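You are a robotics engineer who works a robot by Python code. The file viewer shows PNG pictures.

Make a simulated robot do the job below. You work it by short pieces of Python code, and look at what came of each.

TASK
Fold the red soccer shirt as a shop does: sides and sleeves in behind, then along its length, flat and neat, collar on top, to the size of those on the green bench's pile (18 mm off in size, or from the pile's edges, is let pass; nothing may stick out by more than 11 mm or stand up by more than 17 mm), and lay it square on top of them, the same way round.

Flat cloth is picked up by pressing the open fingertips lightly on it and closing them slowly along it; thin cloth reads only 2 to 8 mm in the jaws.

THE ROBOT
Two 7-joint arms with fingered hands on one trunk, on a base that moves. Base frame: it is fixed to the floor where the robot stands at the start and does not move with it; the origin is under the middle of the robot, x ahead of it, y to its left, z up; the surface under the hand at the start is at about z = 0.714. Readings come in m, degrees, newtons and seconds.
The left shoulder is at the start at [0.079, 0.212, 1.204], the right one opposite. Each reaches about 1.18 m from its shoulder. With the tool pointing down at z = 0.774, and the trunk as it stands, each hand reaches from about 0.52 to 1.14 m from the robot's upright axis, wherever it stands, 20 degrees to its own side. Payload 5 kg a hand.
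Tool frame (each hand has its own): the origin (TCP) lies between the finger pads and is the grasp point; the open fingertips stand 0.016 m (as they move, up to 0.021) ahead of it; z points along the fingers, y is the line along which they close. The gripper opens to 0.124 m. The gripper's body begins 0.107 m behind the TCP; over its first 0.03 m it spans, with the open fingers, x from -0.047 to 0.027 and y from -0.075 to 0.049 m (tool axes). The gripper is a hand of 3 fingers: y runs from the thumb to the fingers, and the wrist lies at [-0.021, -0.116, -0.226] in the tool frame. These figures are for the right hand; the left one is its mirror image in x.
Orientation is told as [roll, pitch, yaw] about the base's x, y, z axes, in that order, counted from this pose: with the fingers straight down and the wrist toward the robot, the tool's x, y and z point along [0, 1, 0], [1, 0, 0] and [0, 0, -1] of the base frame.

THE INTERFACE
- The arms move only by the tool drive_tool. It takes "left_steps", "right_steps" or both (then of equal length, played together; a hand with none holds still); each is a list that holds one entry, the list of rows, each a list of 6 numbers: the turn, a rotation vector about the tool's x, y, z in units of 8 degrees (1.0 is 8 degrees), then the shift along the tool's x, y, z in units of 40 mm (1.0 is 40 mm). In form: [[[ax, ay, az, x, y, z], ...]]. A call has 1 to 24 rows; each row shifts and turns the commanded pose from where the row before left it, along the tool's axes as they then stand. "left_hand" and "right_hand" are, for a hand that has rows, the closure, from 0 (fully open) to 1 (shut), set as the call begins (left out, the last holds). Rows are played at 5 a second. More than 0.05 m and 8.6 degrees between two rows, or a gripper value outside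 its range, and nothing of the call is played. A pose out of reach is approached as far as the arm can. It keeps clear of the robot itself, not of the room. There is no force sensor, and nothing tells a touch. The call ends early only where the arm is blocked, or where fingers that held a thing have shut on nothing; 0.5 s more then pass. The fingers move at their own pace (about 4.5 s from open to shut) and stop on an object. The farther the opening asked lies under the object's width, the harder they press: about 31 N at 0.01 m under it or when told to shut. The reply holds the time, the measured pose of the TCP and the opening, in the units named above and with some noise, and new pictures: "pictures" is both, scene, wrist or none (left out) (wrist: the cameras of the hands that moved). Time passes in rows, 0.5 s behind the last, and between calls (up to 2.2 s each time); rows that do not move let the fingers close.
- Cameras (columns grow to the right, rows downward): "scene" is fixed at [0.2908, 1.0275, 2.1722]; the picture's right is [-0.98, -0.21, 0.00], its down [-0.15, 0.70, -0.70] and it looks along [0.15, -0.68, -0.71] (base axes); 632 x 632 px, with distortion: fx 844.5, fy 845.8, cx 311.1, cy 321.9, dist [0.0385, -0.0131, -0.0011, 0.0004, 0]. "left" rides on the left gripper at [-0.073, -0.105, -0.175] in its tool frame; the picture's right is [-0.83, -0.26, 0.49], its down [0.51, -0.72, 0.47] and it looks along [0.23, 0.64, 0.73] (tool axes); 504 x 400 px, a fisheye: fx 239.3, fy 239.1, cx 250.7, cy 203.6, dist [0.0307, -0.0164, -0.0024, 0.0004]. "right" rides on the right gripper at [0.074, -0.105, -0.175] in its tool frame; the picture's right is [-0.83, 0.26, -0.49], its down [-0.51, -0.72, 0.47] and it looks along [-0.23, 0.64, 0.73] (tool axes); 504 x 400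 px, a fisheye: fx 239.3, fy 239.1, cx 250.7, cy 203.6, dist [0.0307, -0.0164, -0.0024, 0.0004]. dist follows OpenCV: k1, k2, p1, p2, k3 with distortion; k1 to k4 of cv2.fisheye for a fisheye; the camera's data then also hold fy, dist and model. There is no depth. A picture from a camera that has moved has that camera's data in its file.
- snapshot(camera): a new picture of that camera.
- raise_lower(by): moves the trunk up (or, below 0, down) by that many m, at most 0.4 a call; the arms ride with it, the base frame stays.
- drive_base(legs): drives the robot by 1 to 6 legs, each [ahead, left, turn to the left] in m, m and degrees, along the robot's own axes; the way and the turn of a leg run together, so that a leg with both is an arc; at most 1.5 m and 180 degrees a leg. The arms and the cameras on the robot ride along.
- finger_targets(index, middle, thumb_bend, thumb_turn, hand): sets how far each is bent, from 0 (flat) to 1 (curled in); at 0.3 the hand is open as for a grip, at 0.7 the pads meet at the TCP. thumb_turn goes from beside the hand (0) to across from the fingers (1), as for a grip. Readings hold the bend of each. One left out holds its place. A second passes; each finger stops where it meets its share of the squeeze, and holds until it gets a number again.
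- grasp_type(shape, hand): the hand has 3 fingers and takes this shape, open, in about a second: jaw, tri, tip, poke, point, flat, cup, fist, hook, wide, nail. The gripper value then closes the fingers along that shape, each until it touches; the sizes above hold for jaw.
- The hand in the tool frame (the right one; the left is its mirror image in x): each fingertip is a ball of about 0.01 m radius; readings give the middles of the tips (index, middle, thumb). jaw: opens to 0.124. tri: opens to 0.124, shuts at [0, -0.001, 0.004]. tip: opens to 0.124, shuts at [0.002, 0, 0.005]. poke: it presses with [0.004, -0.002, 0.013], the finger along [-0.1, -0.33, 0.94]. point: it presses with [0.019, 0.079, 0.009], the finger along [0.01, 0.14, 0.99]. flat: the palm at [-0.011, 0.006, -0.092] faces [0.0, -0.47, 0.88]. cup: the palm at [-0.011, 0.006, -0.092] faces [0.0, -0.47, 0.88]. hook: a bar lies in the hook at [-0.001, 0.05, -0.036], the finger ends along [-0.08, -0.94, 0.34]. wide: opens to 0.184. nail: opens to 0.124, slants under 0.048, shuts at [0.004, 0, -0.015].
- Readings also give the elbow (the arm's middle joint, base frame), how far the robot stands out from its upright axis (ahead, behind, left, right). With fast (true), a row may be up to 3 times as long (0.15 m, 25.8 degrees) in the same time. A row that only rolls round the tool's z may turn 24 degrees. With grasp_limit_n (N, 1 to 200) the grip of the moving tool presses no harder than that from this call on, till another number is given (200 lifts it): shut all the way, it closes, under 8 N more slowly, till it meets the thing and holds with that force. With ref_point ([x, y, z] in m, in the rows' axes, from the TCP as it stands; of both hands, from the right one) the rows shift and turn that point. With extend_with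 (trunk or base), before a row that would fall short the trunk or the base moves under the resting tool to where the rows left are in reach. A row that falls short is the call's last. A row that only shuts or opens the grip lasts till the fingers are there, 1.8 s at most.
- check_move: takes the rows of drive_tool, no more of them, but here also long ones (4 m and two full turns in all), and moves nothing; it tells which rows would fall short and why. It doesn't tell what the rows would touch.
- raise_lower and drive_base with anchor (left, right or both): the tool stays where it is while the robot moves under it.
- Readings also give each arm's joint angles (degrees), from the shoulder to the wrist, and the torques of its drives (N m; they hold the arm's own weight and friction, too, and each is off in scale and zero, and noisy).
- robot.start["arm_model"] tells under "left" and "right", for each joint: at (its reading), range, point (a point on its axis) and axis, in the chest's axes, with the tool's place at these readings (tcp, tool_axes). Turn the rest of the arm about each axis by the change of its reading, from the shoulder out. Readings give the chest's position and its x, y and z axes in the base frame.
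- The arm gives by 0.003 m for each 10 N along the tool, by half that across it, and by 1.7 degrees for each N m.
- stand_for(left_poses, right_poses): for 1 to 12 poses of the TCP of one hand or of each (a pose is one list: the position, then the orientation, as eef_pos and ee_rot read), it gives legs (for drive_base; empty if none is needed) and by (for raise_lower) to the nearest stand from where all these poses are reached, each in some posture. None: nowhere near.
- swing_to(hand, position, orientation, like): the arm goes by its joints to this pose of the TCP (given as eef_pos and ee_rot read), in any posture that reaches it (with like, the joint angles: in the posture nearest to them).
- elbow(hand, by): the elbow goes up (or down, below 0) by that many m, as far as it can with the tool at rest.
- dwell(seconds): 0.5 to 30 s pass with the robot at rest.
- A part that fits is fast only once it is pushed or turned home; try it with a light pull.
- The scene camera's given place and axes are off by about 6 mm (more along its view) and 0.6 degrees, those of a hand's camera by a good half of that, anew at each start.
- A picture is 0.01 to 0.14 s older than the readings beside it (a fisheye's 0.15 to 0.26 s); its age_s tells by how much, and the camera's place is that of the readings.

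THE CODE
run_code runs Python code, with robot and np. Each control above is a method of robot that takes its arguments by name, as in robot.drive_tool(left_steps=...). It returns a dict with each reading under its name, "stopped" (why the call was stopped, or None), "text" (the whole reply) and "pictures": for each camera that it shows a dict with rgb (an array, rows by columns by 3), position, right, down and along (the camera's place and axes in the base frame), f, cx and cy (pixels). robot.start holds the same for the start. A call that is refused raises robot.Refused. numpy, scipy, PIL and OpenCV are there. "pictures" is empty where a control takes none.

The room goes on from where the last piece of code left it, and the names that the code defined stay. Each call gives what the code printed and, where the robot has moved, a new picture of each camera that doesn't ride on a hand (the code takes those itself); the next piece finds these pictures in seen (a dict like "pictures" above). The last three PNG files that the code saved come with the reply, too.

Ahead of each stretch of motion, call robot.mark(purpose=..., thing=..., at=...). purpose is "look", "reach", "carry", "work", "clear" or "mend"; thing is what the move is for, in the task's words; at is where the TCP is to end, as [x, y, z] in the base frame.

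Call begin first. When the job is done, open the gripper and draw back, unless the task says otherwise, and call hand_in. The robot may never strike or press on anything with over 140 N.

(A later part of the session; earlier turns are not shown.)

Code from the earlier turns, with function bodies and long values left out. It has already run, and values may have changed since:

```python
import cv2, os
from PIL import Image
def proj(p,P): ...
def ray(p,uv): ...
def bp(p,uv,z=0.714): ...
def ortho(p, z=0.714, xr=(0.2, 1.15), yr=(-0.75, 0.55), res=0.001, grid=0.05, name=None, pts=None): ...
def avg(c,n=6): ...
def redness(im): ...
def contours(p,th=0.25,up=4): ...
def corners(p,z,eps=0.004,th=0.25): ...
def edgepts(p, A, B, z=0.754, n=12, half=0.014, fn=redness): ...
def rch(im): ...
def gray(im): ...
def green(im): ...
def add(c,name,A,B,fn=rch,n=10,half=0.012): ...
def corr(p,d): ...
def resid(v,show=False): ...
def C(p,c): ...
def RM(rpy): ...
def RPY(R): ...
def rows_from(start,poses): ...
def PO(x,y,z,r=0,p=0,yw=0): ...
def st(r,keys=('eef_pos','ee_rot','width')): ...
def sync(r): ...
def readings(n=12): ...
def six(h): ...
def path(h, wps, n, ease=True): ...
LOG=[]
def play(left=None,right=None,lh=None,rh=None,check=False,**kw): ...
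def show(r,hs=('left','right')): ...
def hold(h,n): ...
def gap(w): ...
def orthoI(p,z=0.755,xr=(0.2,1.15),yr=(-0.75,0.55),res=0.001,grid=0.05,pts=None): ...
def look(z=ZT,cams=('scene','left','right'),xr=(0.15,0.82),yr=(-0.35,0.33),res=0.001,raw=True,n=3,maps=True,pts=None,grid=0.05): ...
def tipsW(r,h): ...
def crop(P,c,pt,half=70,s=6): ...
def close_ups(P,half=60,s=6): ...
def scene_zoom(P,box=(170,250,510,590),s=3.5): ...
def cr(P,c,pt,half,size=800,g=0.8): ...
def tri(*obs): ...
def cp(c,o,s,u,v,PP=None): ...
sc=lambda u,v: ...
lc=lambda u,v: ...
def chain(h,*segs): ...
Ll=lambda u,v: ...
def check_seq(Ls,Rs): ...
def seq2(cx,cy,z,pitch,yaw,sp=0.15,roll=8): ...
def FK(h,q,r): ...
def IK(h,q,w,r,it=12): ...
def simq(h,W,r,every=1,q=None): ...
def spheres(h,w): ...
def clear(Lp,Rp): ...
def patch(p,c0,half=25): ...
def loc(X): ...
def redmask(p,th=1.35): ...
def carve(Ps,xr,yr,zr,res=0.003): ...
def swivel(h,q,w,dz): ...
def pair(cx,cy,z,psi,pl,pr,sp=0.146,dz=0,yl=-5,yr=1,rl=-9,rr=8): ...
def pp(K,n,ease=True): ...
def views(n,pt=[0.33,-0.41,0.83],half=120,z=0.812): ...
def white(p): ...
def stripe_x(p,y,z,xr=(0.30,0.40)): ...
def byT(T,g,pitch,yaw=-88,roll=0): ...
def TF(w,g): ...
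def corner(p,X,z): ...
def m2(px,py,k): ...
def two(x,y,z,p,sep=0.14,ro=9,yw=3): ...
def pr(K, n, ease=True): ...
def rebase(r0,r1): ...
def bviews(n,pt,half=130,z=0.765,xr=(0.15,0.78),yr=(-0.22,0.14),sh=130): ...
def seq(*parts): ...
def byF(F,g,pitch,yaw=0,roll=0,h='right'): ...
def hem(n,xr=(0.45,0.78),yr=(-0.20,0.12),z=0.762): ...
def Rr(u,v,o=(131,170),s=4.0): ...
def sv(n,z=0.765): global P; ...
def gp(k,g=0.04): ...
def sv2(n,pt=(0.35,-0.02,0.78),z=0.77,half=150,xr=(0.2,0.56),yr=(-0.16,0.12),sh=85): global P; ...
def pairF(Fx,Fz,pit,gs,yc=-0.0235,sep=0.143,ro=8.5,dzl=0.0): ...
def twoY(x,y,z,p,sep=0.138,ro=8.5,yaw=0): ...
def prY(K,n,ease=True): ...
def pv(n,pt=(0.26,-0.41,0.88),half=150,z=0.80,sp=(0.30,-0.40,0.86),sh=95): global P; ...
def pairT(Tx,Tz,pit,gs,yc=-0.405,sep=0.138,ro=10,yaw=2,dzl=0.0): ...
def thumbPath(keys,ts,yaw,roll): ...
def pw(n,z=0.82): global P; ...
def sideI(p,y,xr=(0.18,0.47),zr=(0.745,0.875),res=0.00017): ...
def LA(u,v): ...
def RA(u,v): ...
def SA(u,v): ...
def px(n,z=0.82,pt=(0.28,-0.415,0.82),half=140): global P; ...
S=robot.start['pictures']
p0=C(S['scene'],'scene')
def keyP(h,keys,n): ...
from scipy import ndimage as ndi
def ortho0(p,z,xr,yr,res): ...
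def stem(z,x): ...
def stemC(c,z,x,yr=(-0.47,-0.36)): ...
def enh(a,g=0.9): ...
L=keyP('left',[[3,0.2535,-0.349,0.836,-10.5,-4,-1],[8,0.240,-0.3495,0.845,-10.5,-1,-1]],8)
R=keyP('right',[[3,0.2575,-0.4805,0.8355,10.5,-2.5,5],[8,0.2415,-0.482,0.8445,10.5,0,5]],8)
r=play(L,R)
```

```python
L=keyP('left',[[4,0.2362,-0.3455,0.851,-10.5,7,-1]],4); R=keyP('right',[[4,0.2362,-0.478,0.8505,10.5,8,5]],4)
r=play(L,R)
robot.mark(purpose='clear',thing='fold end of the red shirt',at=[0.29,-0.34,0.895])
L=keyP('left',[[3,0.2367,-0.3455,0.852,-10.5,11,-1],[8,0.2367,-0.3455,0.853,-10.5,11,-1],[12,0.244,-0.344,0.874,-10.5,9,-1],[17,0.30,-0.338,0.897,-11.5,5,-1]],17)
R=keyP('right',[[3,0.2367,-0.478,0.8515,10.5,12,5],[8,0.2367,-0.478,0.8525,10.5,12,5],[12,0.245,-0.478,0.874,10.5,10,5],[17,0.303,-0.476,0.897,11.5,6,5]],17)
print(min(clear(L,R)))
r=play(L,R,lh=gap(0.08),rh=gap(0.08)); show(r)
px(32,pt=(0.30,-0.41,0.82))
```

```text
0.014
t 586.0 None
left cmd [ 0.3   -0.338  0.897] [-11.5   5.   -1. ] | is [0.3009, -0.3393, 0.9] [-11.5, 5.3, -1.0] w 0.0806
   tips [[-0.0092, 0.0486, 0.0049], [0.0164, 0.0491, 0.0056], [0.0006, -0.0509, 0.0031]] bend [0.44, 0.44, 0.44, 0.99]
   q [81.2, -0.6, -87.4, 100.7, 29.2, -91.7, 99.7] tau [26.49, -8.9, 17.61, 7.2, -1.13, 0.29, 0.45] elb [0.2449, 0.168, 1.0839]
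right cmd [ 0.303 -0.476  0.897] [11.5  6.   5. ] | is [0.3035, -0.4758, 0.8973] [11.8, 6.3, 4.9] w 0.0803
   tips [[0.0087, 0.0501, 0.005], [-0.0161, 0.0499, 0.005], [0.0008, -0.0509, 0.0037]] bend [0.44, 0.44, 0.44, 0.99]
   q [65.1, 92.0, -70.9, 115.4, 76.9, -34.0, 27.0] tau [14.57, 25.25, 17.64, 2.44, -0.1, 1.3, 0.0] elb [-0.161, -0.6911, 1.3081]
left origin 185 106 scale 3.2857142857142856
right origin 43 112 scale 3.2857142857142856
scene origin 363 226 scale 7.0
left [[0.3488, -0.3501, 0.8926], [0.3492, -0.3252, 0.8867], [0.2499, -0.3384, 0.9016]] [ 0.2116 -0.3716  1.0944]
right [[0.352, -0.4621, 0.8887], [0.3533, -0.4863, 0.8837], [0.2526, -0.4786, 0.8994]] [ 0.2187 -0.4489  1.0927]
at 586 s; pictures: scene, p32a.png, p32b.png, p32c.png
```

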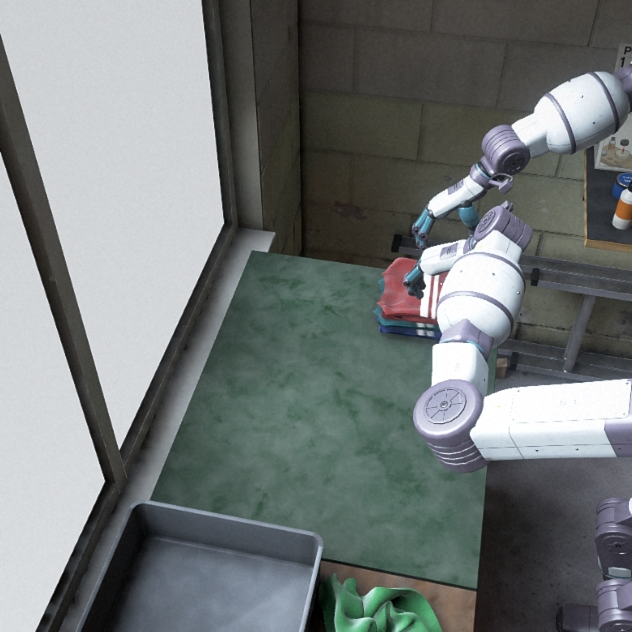

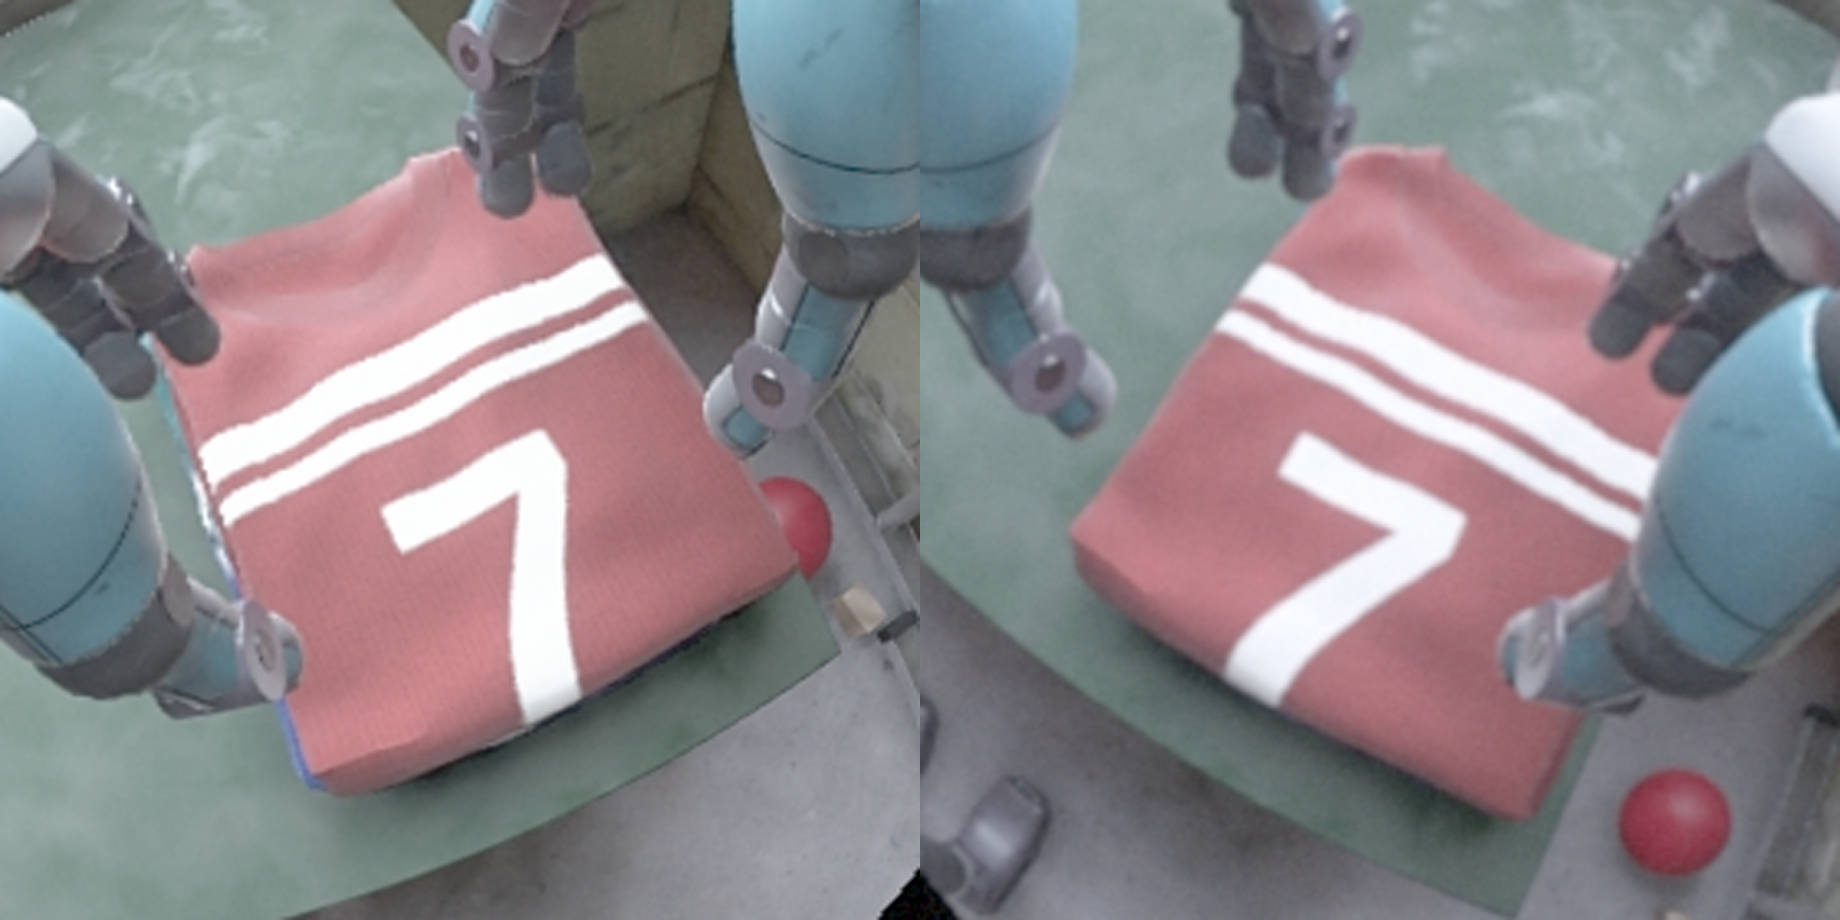

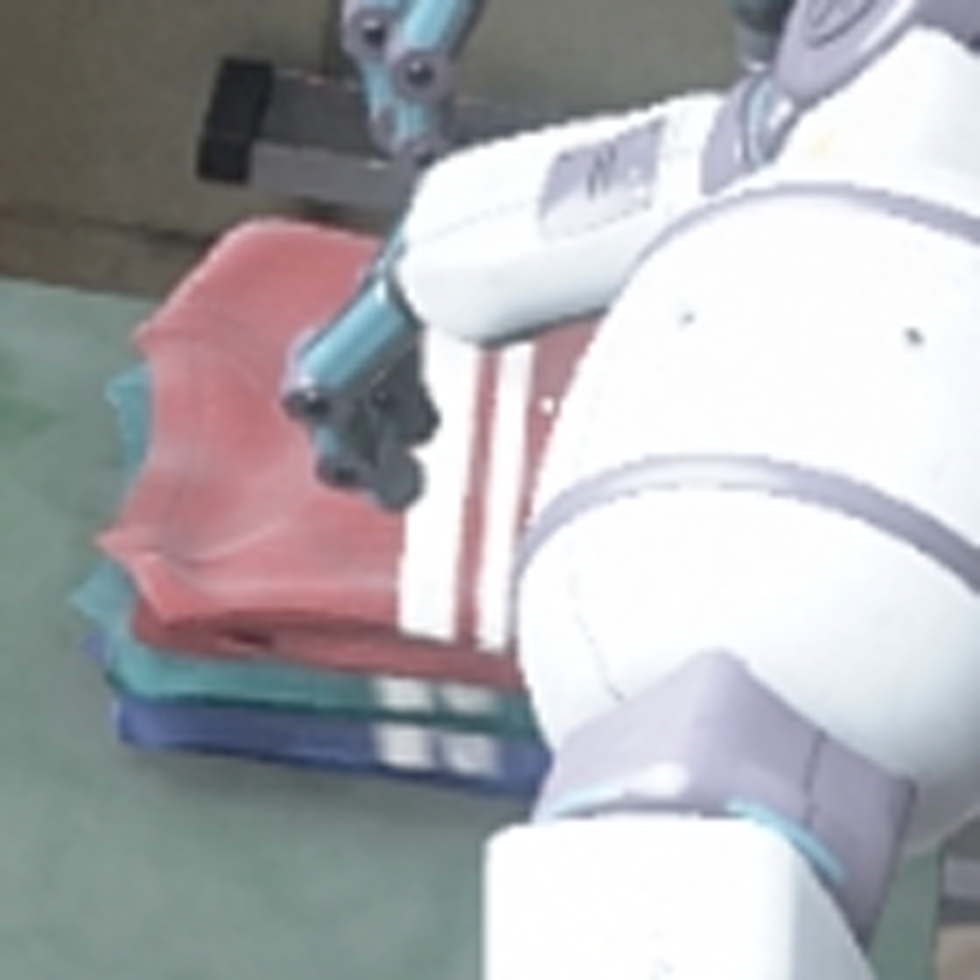

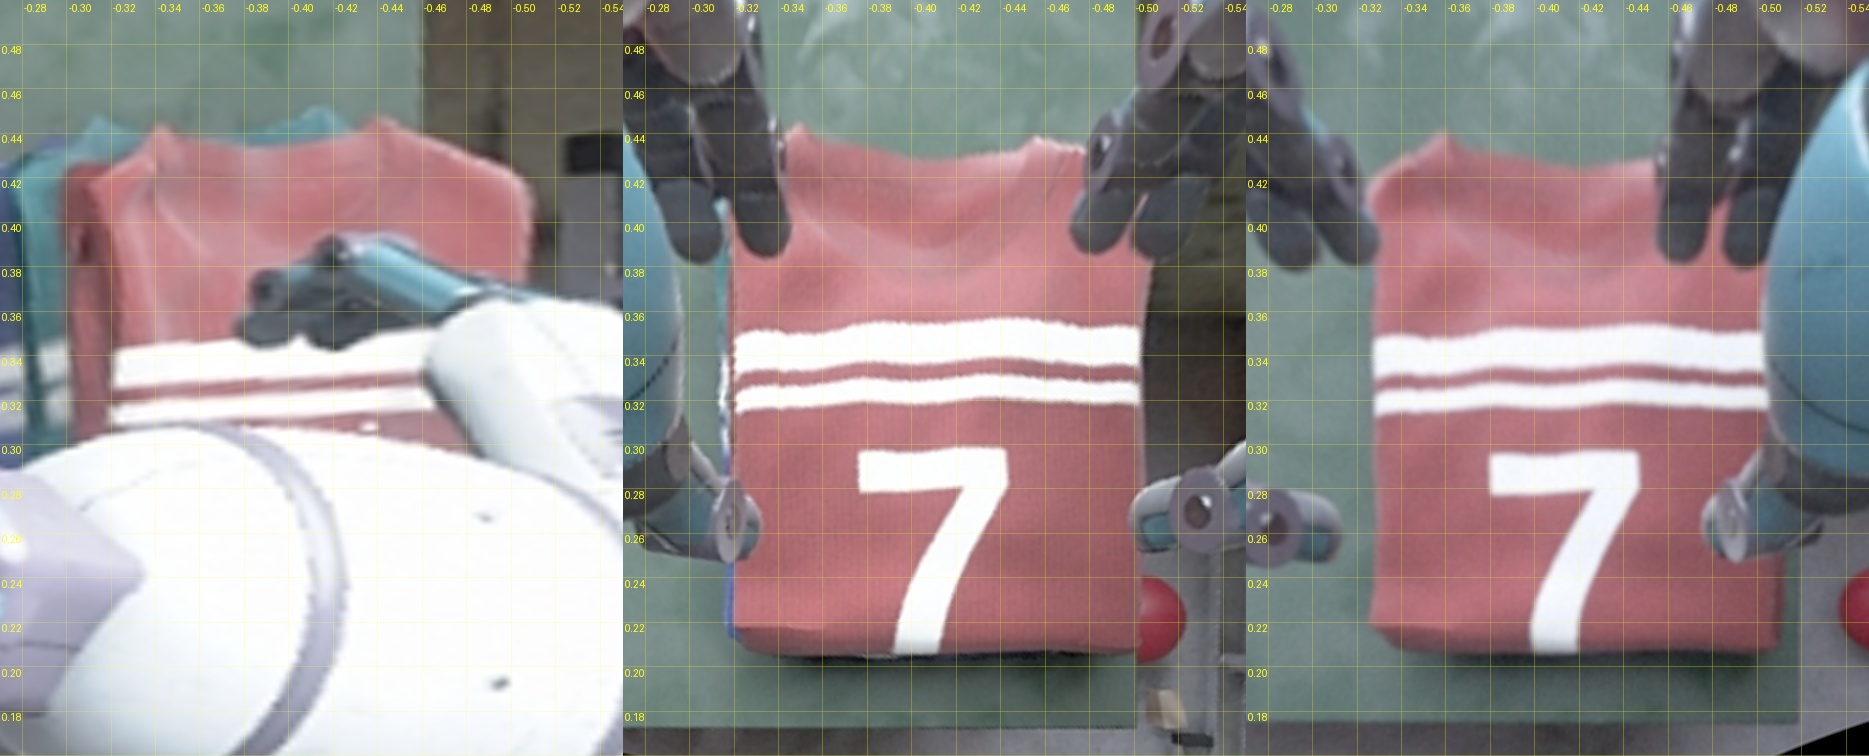

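```python
robot.mark(purpose='clear',thing='red shirt on the pile',at=[0.43,-0.15,0.86])
L=keyP('left',[[5,0.345,-0.285,0.905,-9,-2,-16],[10,0.405,-0.20,0.888,-3,-11,-44],[15,0.43,-0.15,0.86,0,-15,-62]],15)
R=keyP('right',[[15,0.44,-0.49,0.95,10,20,8]],15)
play(L,R,check=True); print(min(clear(L,R)))
r=play(L,R); show(r)
pw(33)
```

```text
left_steps max step 0.024 6.6
right_steps max step 0.01 1.0
['every row is in reach']
0.041
t 589.6 None
left cmd [ 0.43 -0.15  0.86] [  0. -15. -62.] | is [0.4306, -0.1514, 0.8632] [0.2, -15.1, -62.0] w 0.0806
   tips [[-0.0079, 0.0496, 0.0055], [0.0164, 0.0491, 0.0056], [0.0006, -0.0509, 0.0031]] bend [0.44, 0.44, 0.44, 0.99]
   q [96.7, 28.5, -106.0, 101.7, 40.2, -23.7, 40.9] tau [31.44, 0.99, 20.32, 3.9, -0.15, 1.37, 0.38] elb [0.2491, 0.407, 1.2039]
right cmd [ 0.44 -0.49  0.95] [10. 20.  8.] | is [0.4393, -0.4894, 0.9506] [10.0, 20.1, 7.7] w 0.0803
   tips [[0.0087, 0.0501, 0.005], [-0.0161, 0.0499, 0.005], [0.0008, -0.0509, 0.0037]] bend [0.44, 0.44, 0.44, 0.99]
   q [79.8, 71.4, -65.8, 91.5, 85.9, -67.6, 13.9] tau [27.97, 17.22, 18.61, 2.96, 0.04, 0.97, 0.1] elb [-0.015, -0.6561, 1.2329]
left origin 257 19 scale 4.2727272727272725
right origin 8 164 scale 3.4814814814814814
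scene origin 364 231 scale 8.0
scene [0.2911 1.0218 2.1654]
left [ 0.2983 -0.0534  1.004 ]
right [ 0.4009 -0.4542  1.1584]
at 590 s; pictures: scene, p33a.png, p33b.png, p33c.png
```

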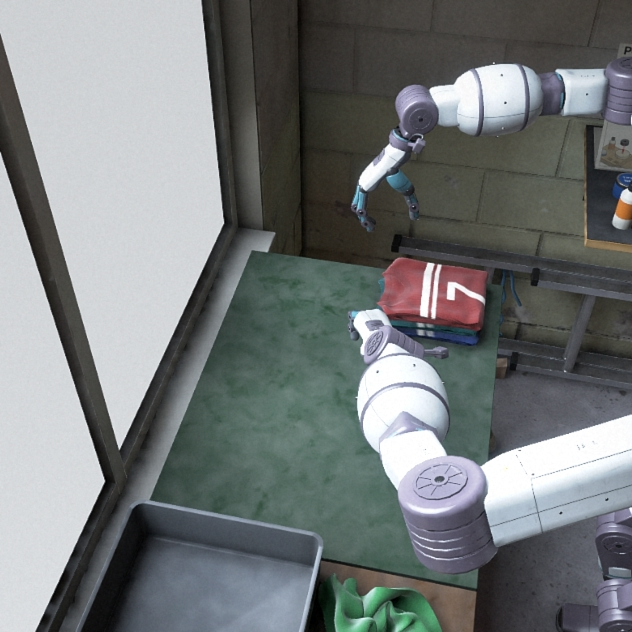

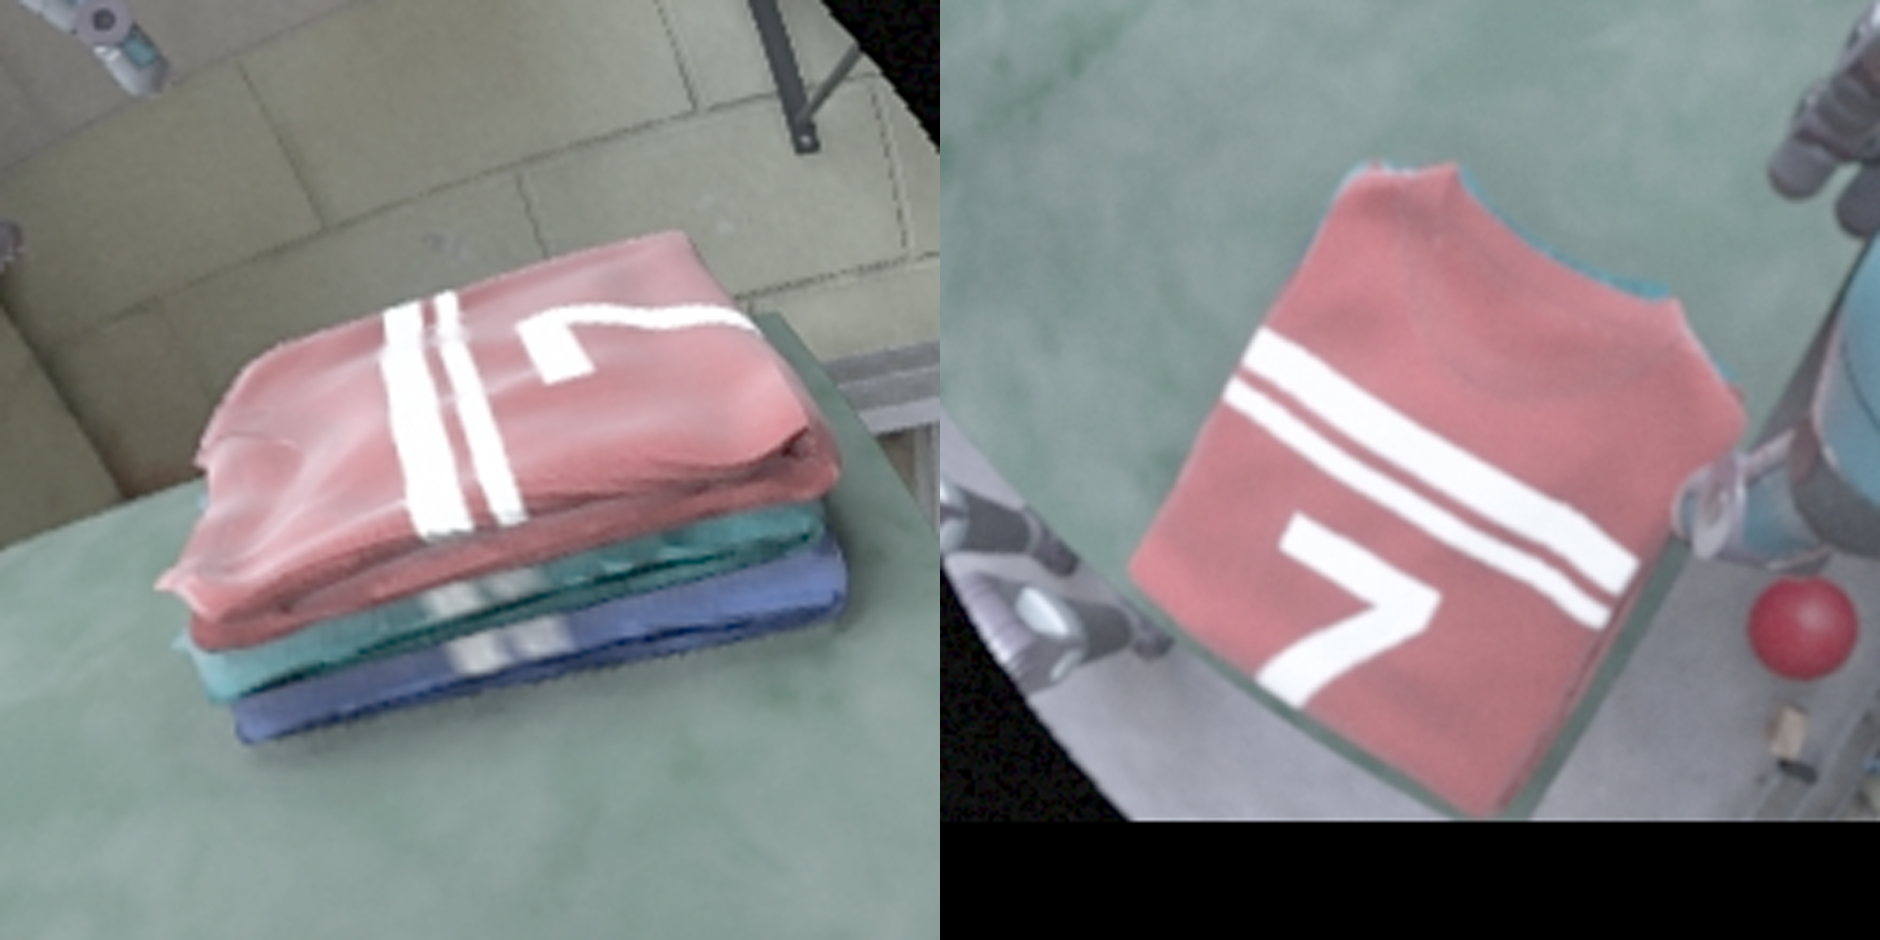

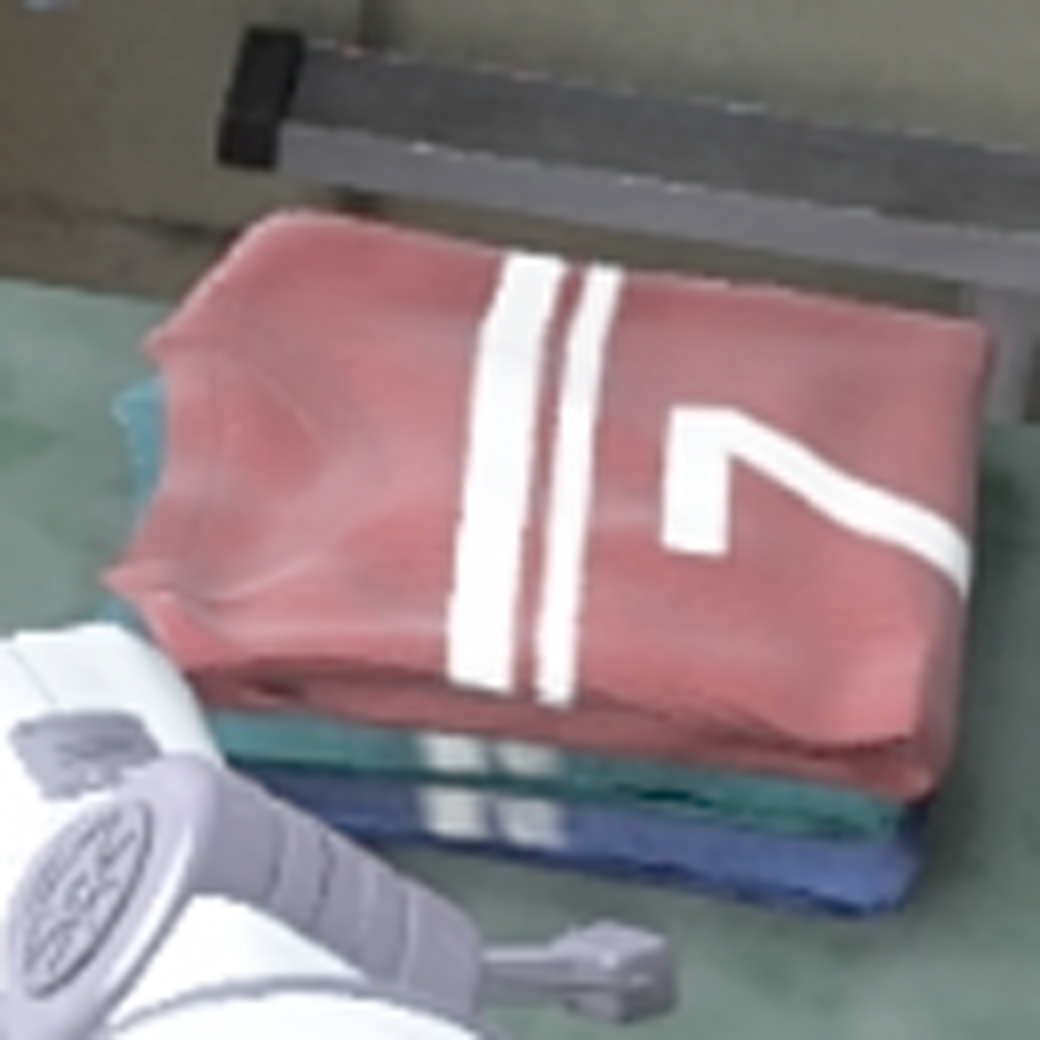

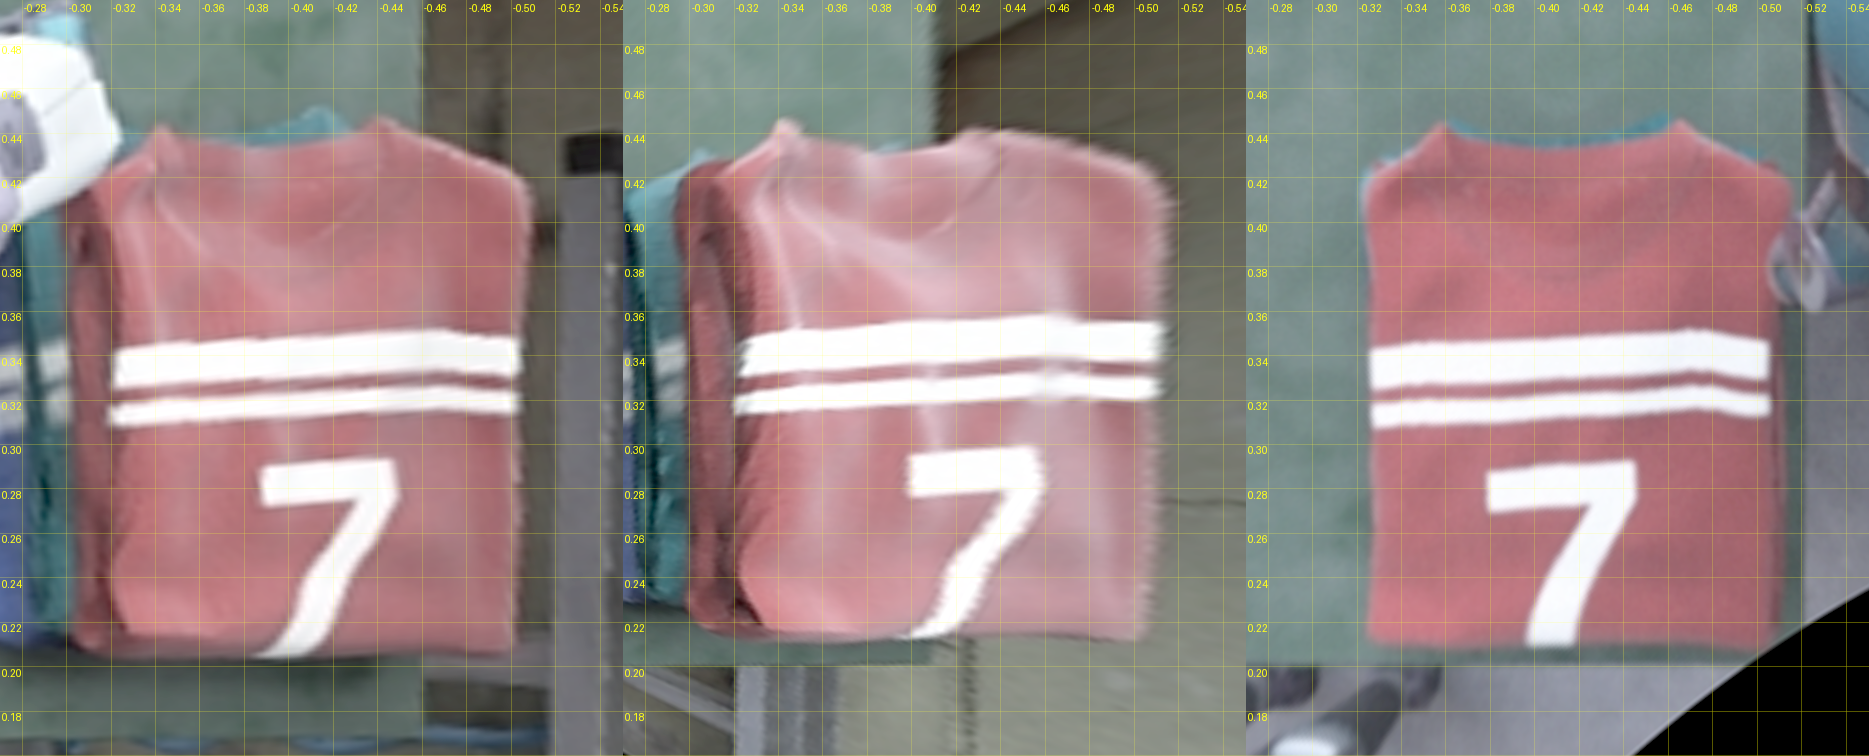

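```python
P=look(0.82,maps=False,raw=False,n=10)
Image.fromarray(np.vstack([sideI(P['left'],-0.318),sideI(P['scene'],-0.318)])).save('p34a.png')
zs=np.arange(0.80,0.86,0.001)
for x in [0.282,0.265,0.25,0.24,0.23,0.222,0.216]:
    o=[]
    for a in('scene','left'):
        d=[stemC(a,z,x+(0.005 if a=='left' else 0))-stemC('right',z,x) for z in zs]; i=np.argmin(np.abs(d)); o.append(float(round(zs[i],3)))
    print(x,o)
# outline of the red shirt from above, in the pile's frame
im,xs,ys=ortho0(P['right'],0.815,(0.18,0.48),(-0.54,-0.28),0.0005)
m=((im[...,0]>1.35*im[...,1])&(im[...,0]>70))|(im.min(-1)>200)
lab,n=ndi.label(ndi.binary_opening(m,iterations=2)); m=lab==np.argmax(np.bincount(lab.ravel())[1:])+1
X,Y=np.meshgrid(xs,ys,indexing='ij'); a=np.radians(1.8); U=(X-0.33)*np.cos(a)+(Y+0.41)*np.sin(a); V=-(X-0.33)*np.sin(a)+(Y+0.41)*np.cos(a)
print('length',np.ptp(U[m]).round(4),'width',np.ptp(V[m]).round(4),'u',U[m].min().round(4),U[m].max().round(4))
for u in(-0.11,-0.07,-0.03,0.01,0.05,0.08): k=m&(abs(U-u)<0.002); print(u,V[k].max().round(4),V[k].min().round(4),np.ptp(V[k]).round(4))
Image.fromarray((255*(np.hstack([orthoI(p0,0.797,(0.16,0.50),(-0.55,-0.27),0.00045,0.02),orthoI(P['scene'],0.822,(0.16,0.50),(-0.55,-0.27),0.00045,0.02),orthoI(P['right'],0.815,(0.16,0.50),(-0.55,-0.27),0.00045,0.02)])/255.)**0.65).astype(np.uint8)).save('p34c.png')
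Image.fromarray(np.hstack([cv2.resize(S['scene']['rgb'],None,fx=1.45,fy=1.45),cv2.resize(P['scene']['rgb'].astype(np.uint8),None,fx=1.45,fy=1.45)])).save('p34b.png')
```

```text
0.282 [0.825, 0.828]
0.265 [0.824, 0.828]
0.25 [0.822, 0.826]
0.24 [0.821, 0.825]
0.23 [0.822, 0.825]
0.222 [0.822, 0.853]
0.216 [0.82, 0.823]
length 0.1287 width 0.1922 u -0.1273 0.0014
-0.11 0.0906 -0.0962 0.1867
-0.07 0.0863 -0.0999 0.1862
-0.03 0.086 -0.1007 0.1867
Traceback (most recent call last):
  File "code264", line 15, in <module>
    for u in(-0.11,-0.07,-0.03,0.01,0.05,0.08): k=m&(abs(U-u)<0.002); print(u,V[k].max().round(4),V[k].min().round(4),np.ptp(V[k]).round(4))
                                                                              ~~~~~~~~^^
ValueError: zero-size array to reduction operation maximum which has no identity
at 590 s; pictures: p34a.png
```

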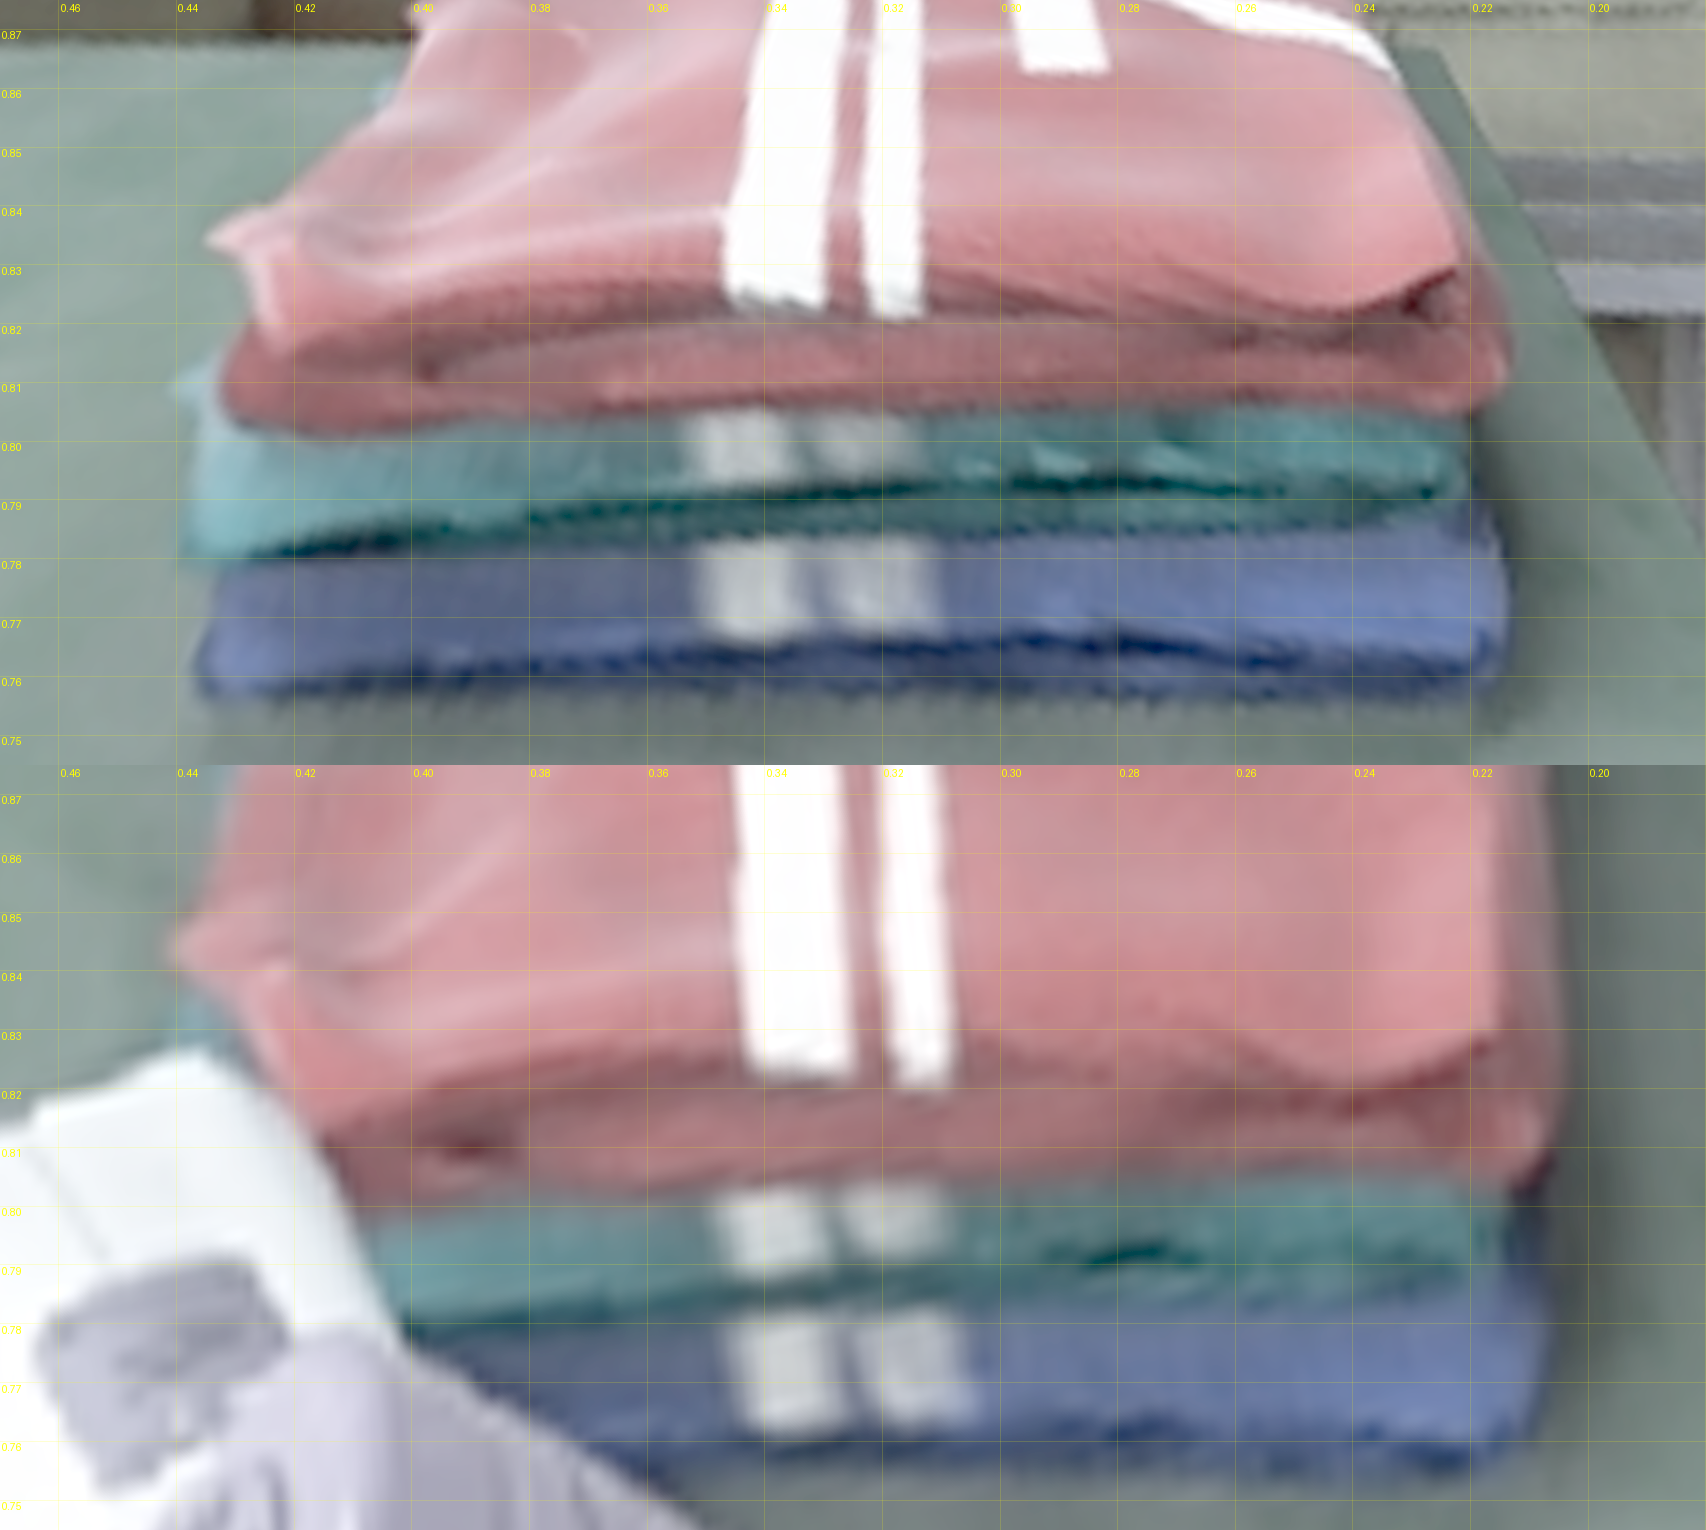

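```python
m=((im[...,0]>1.35*im[...,1])&(im[...,0]>70))|(im.min(-1)>200)
m=ndi.binary_opening(ndi.binary_closing(m,iterations=6),iterations=2)
lab,n=ndi.label(m); m=lab==np.argmax(np.bincount(lab.ravel())[1:])+1
print('length',np.ptp(U[m]).round(4),'width',np.ptp(V[m]).round(4),'u',U[m].min().round(4),U[m].max().round(4))
for u in(-0.11,-0.07,-0.03,0.01,0.05,0.08): k=m&(abs(U-u)<0.002); print(u,V[k].max().round(4),V[k].min().round(4),np.ptp(V[k]).round(4))
Image.fromarray((255*(np.hstack([orthoI(p0,0.797,(0.16,0.50),(-0.55,-0.27),0.00045,0.02),orthoI(P['scene'],0.822,(0.16,0.50),(-0.55,-0.27),0.00045,0.02),orthoI(P['right'],0.815,(0.16,0.50),(-0.55,-0.27),0.00045,0.02)])/255.)**0.65).astype(np.uint8)).save('p34c.png')
Image.fromarray(np.hstack([cv2.resize(S['scene']['rgb'],None,fx=1.45,fy=1.45),cv2.resize(P['scene']['rgb'].astype(np.uint8),None,fx=1.45,fy=1.45)])).save('p34b.png')
```

```text
length 0.243 width 0.1992 u -0.1273 0.1156
-0.11 0.0906 -0.0962 0.1867
-0.07 0.0863 -0.0999 0.1862
-0.03 0.086 -0.1007 0.1867
0.01 0.0852 -0.0994 0.1846
0.05 0.084 -0.0982 0.1822
0.08 0.0851 -0.1086 0.1937
at 590 s; pictures: p34c.png, p34b.png
```

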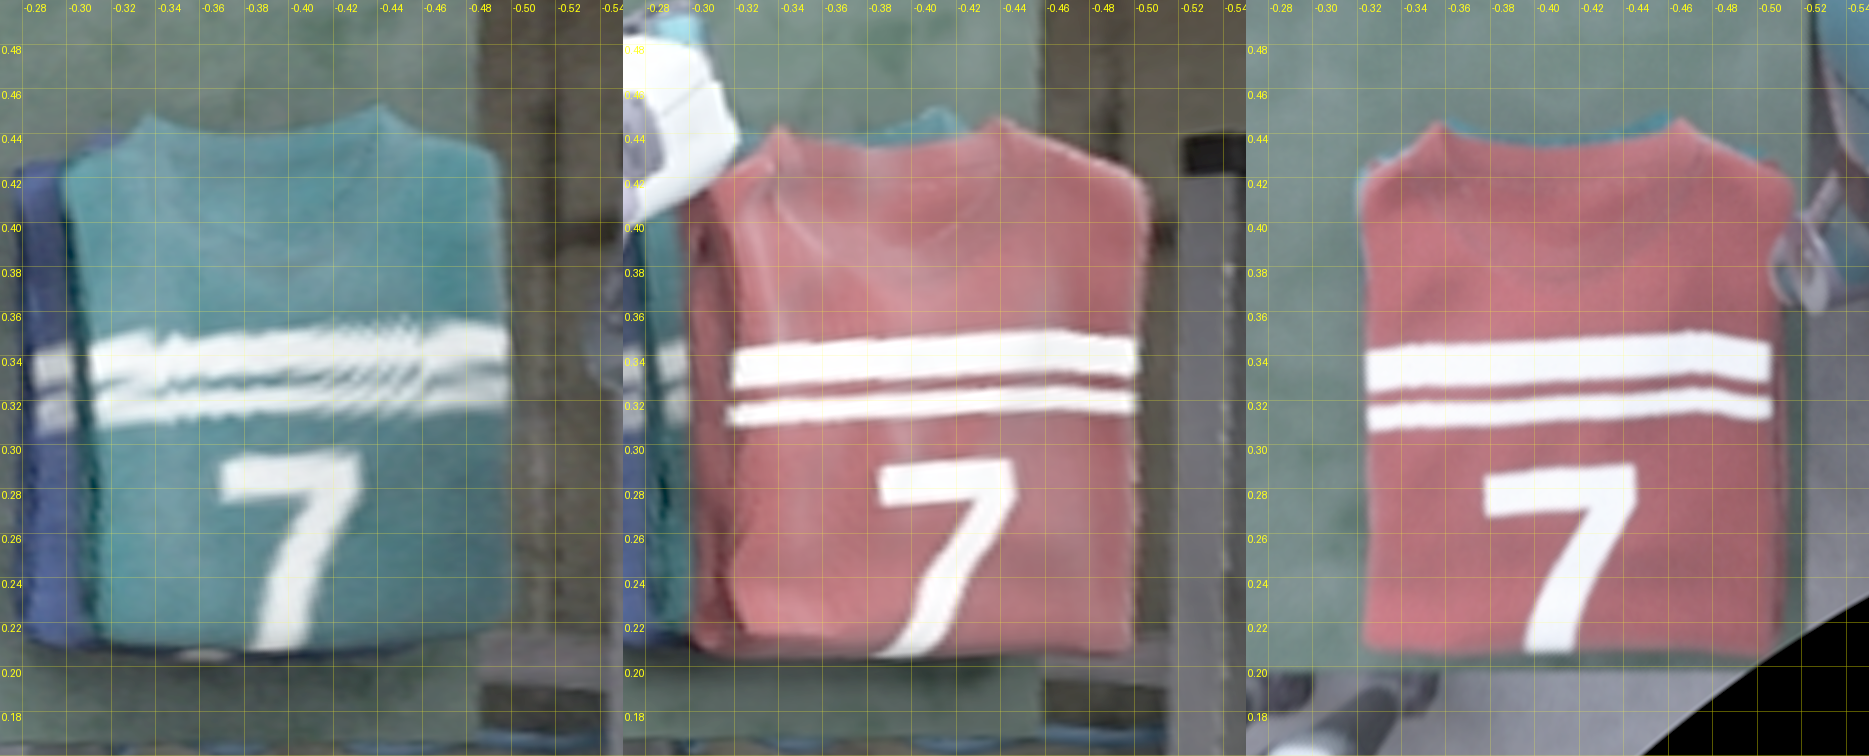

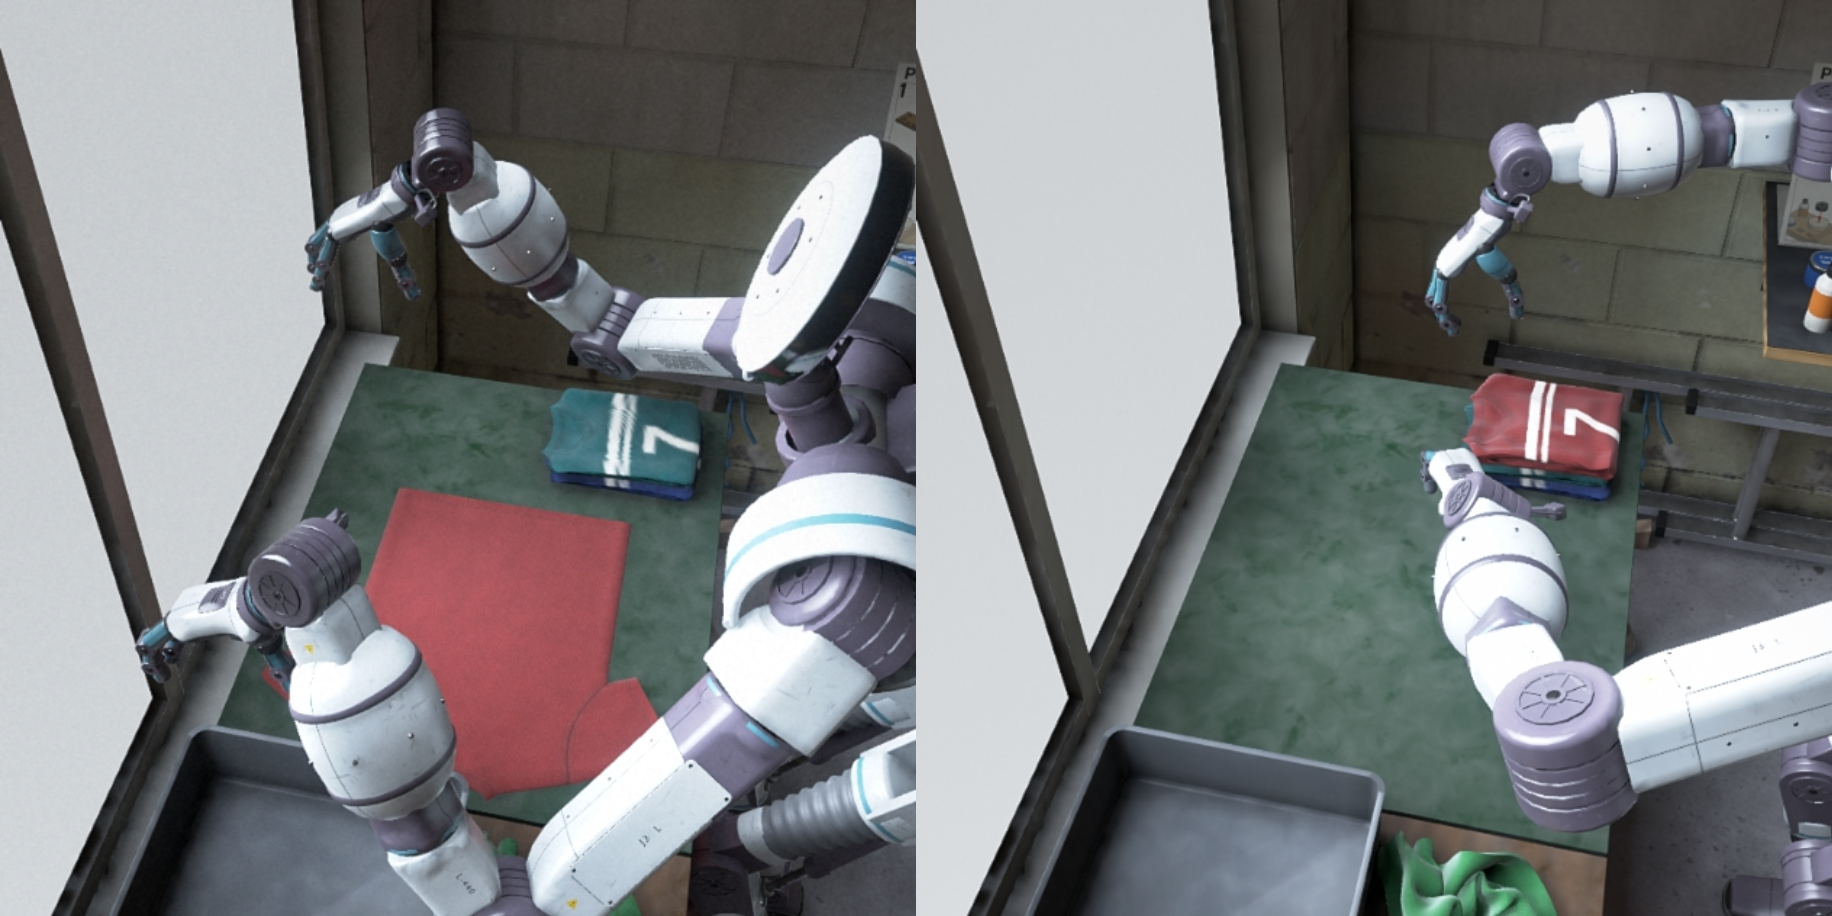

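Request:
hand_in()

```text
Handed in.
```

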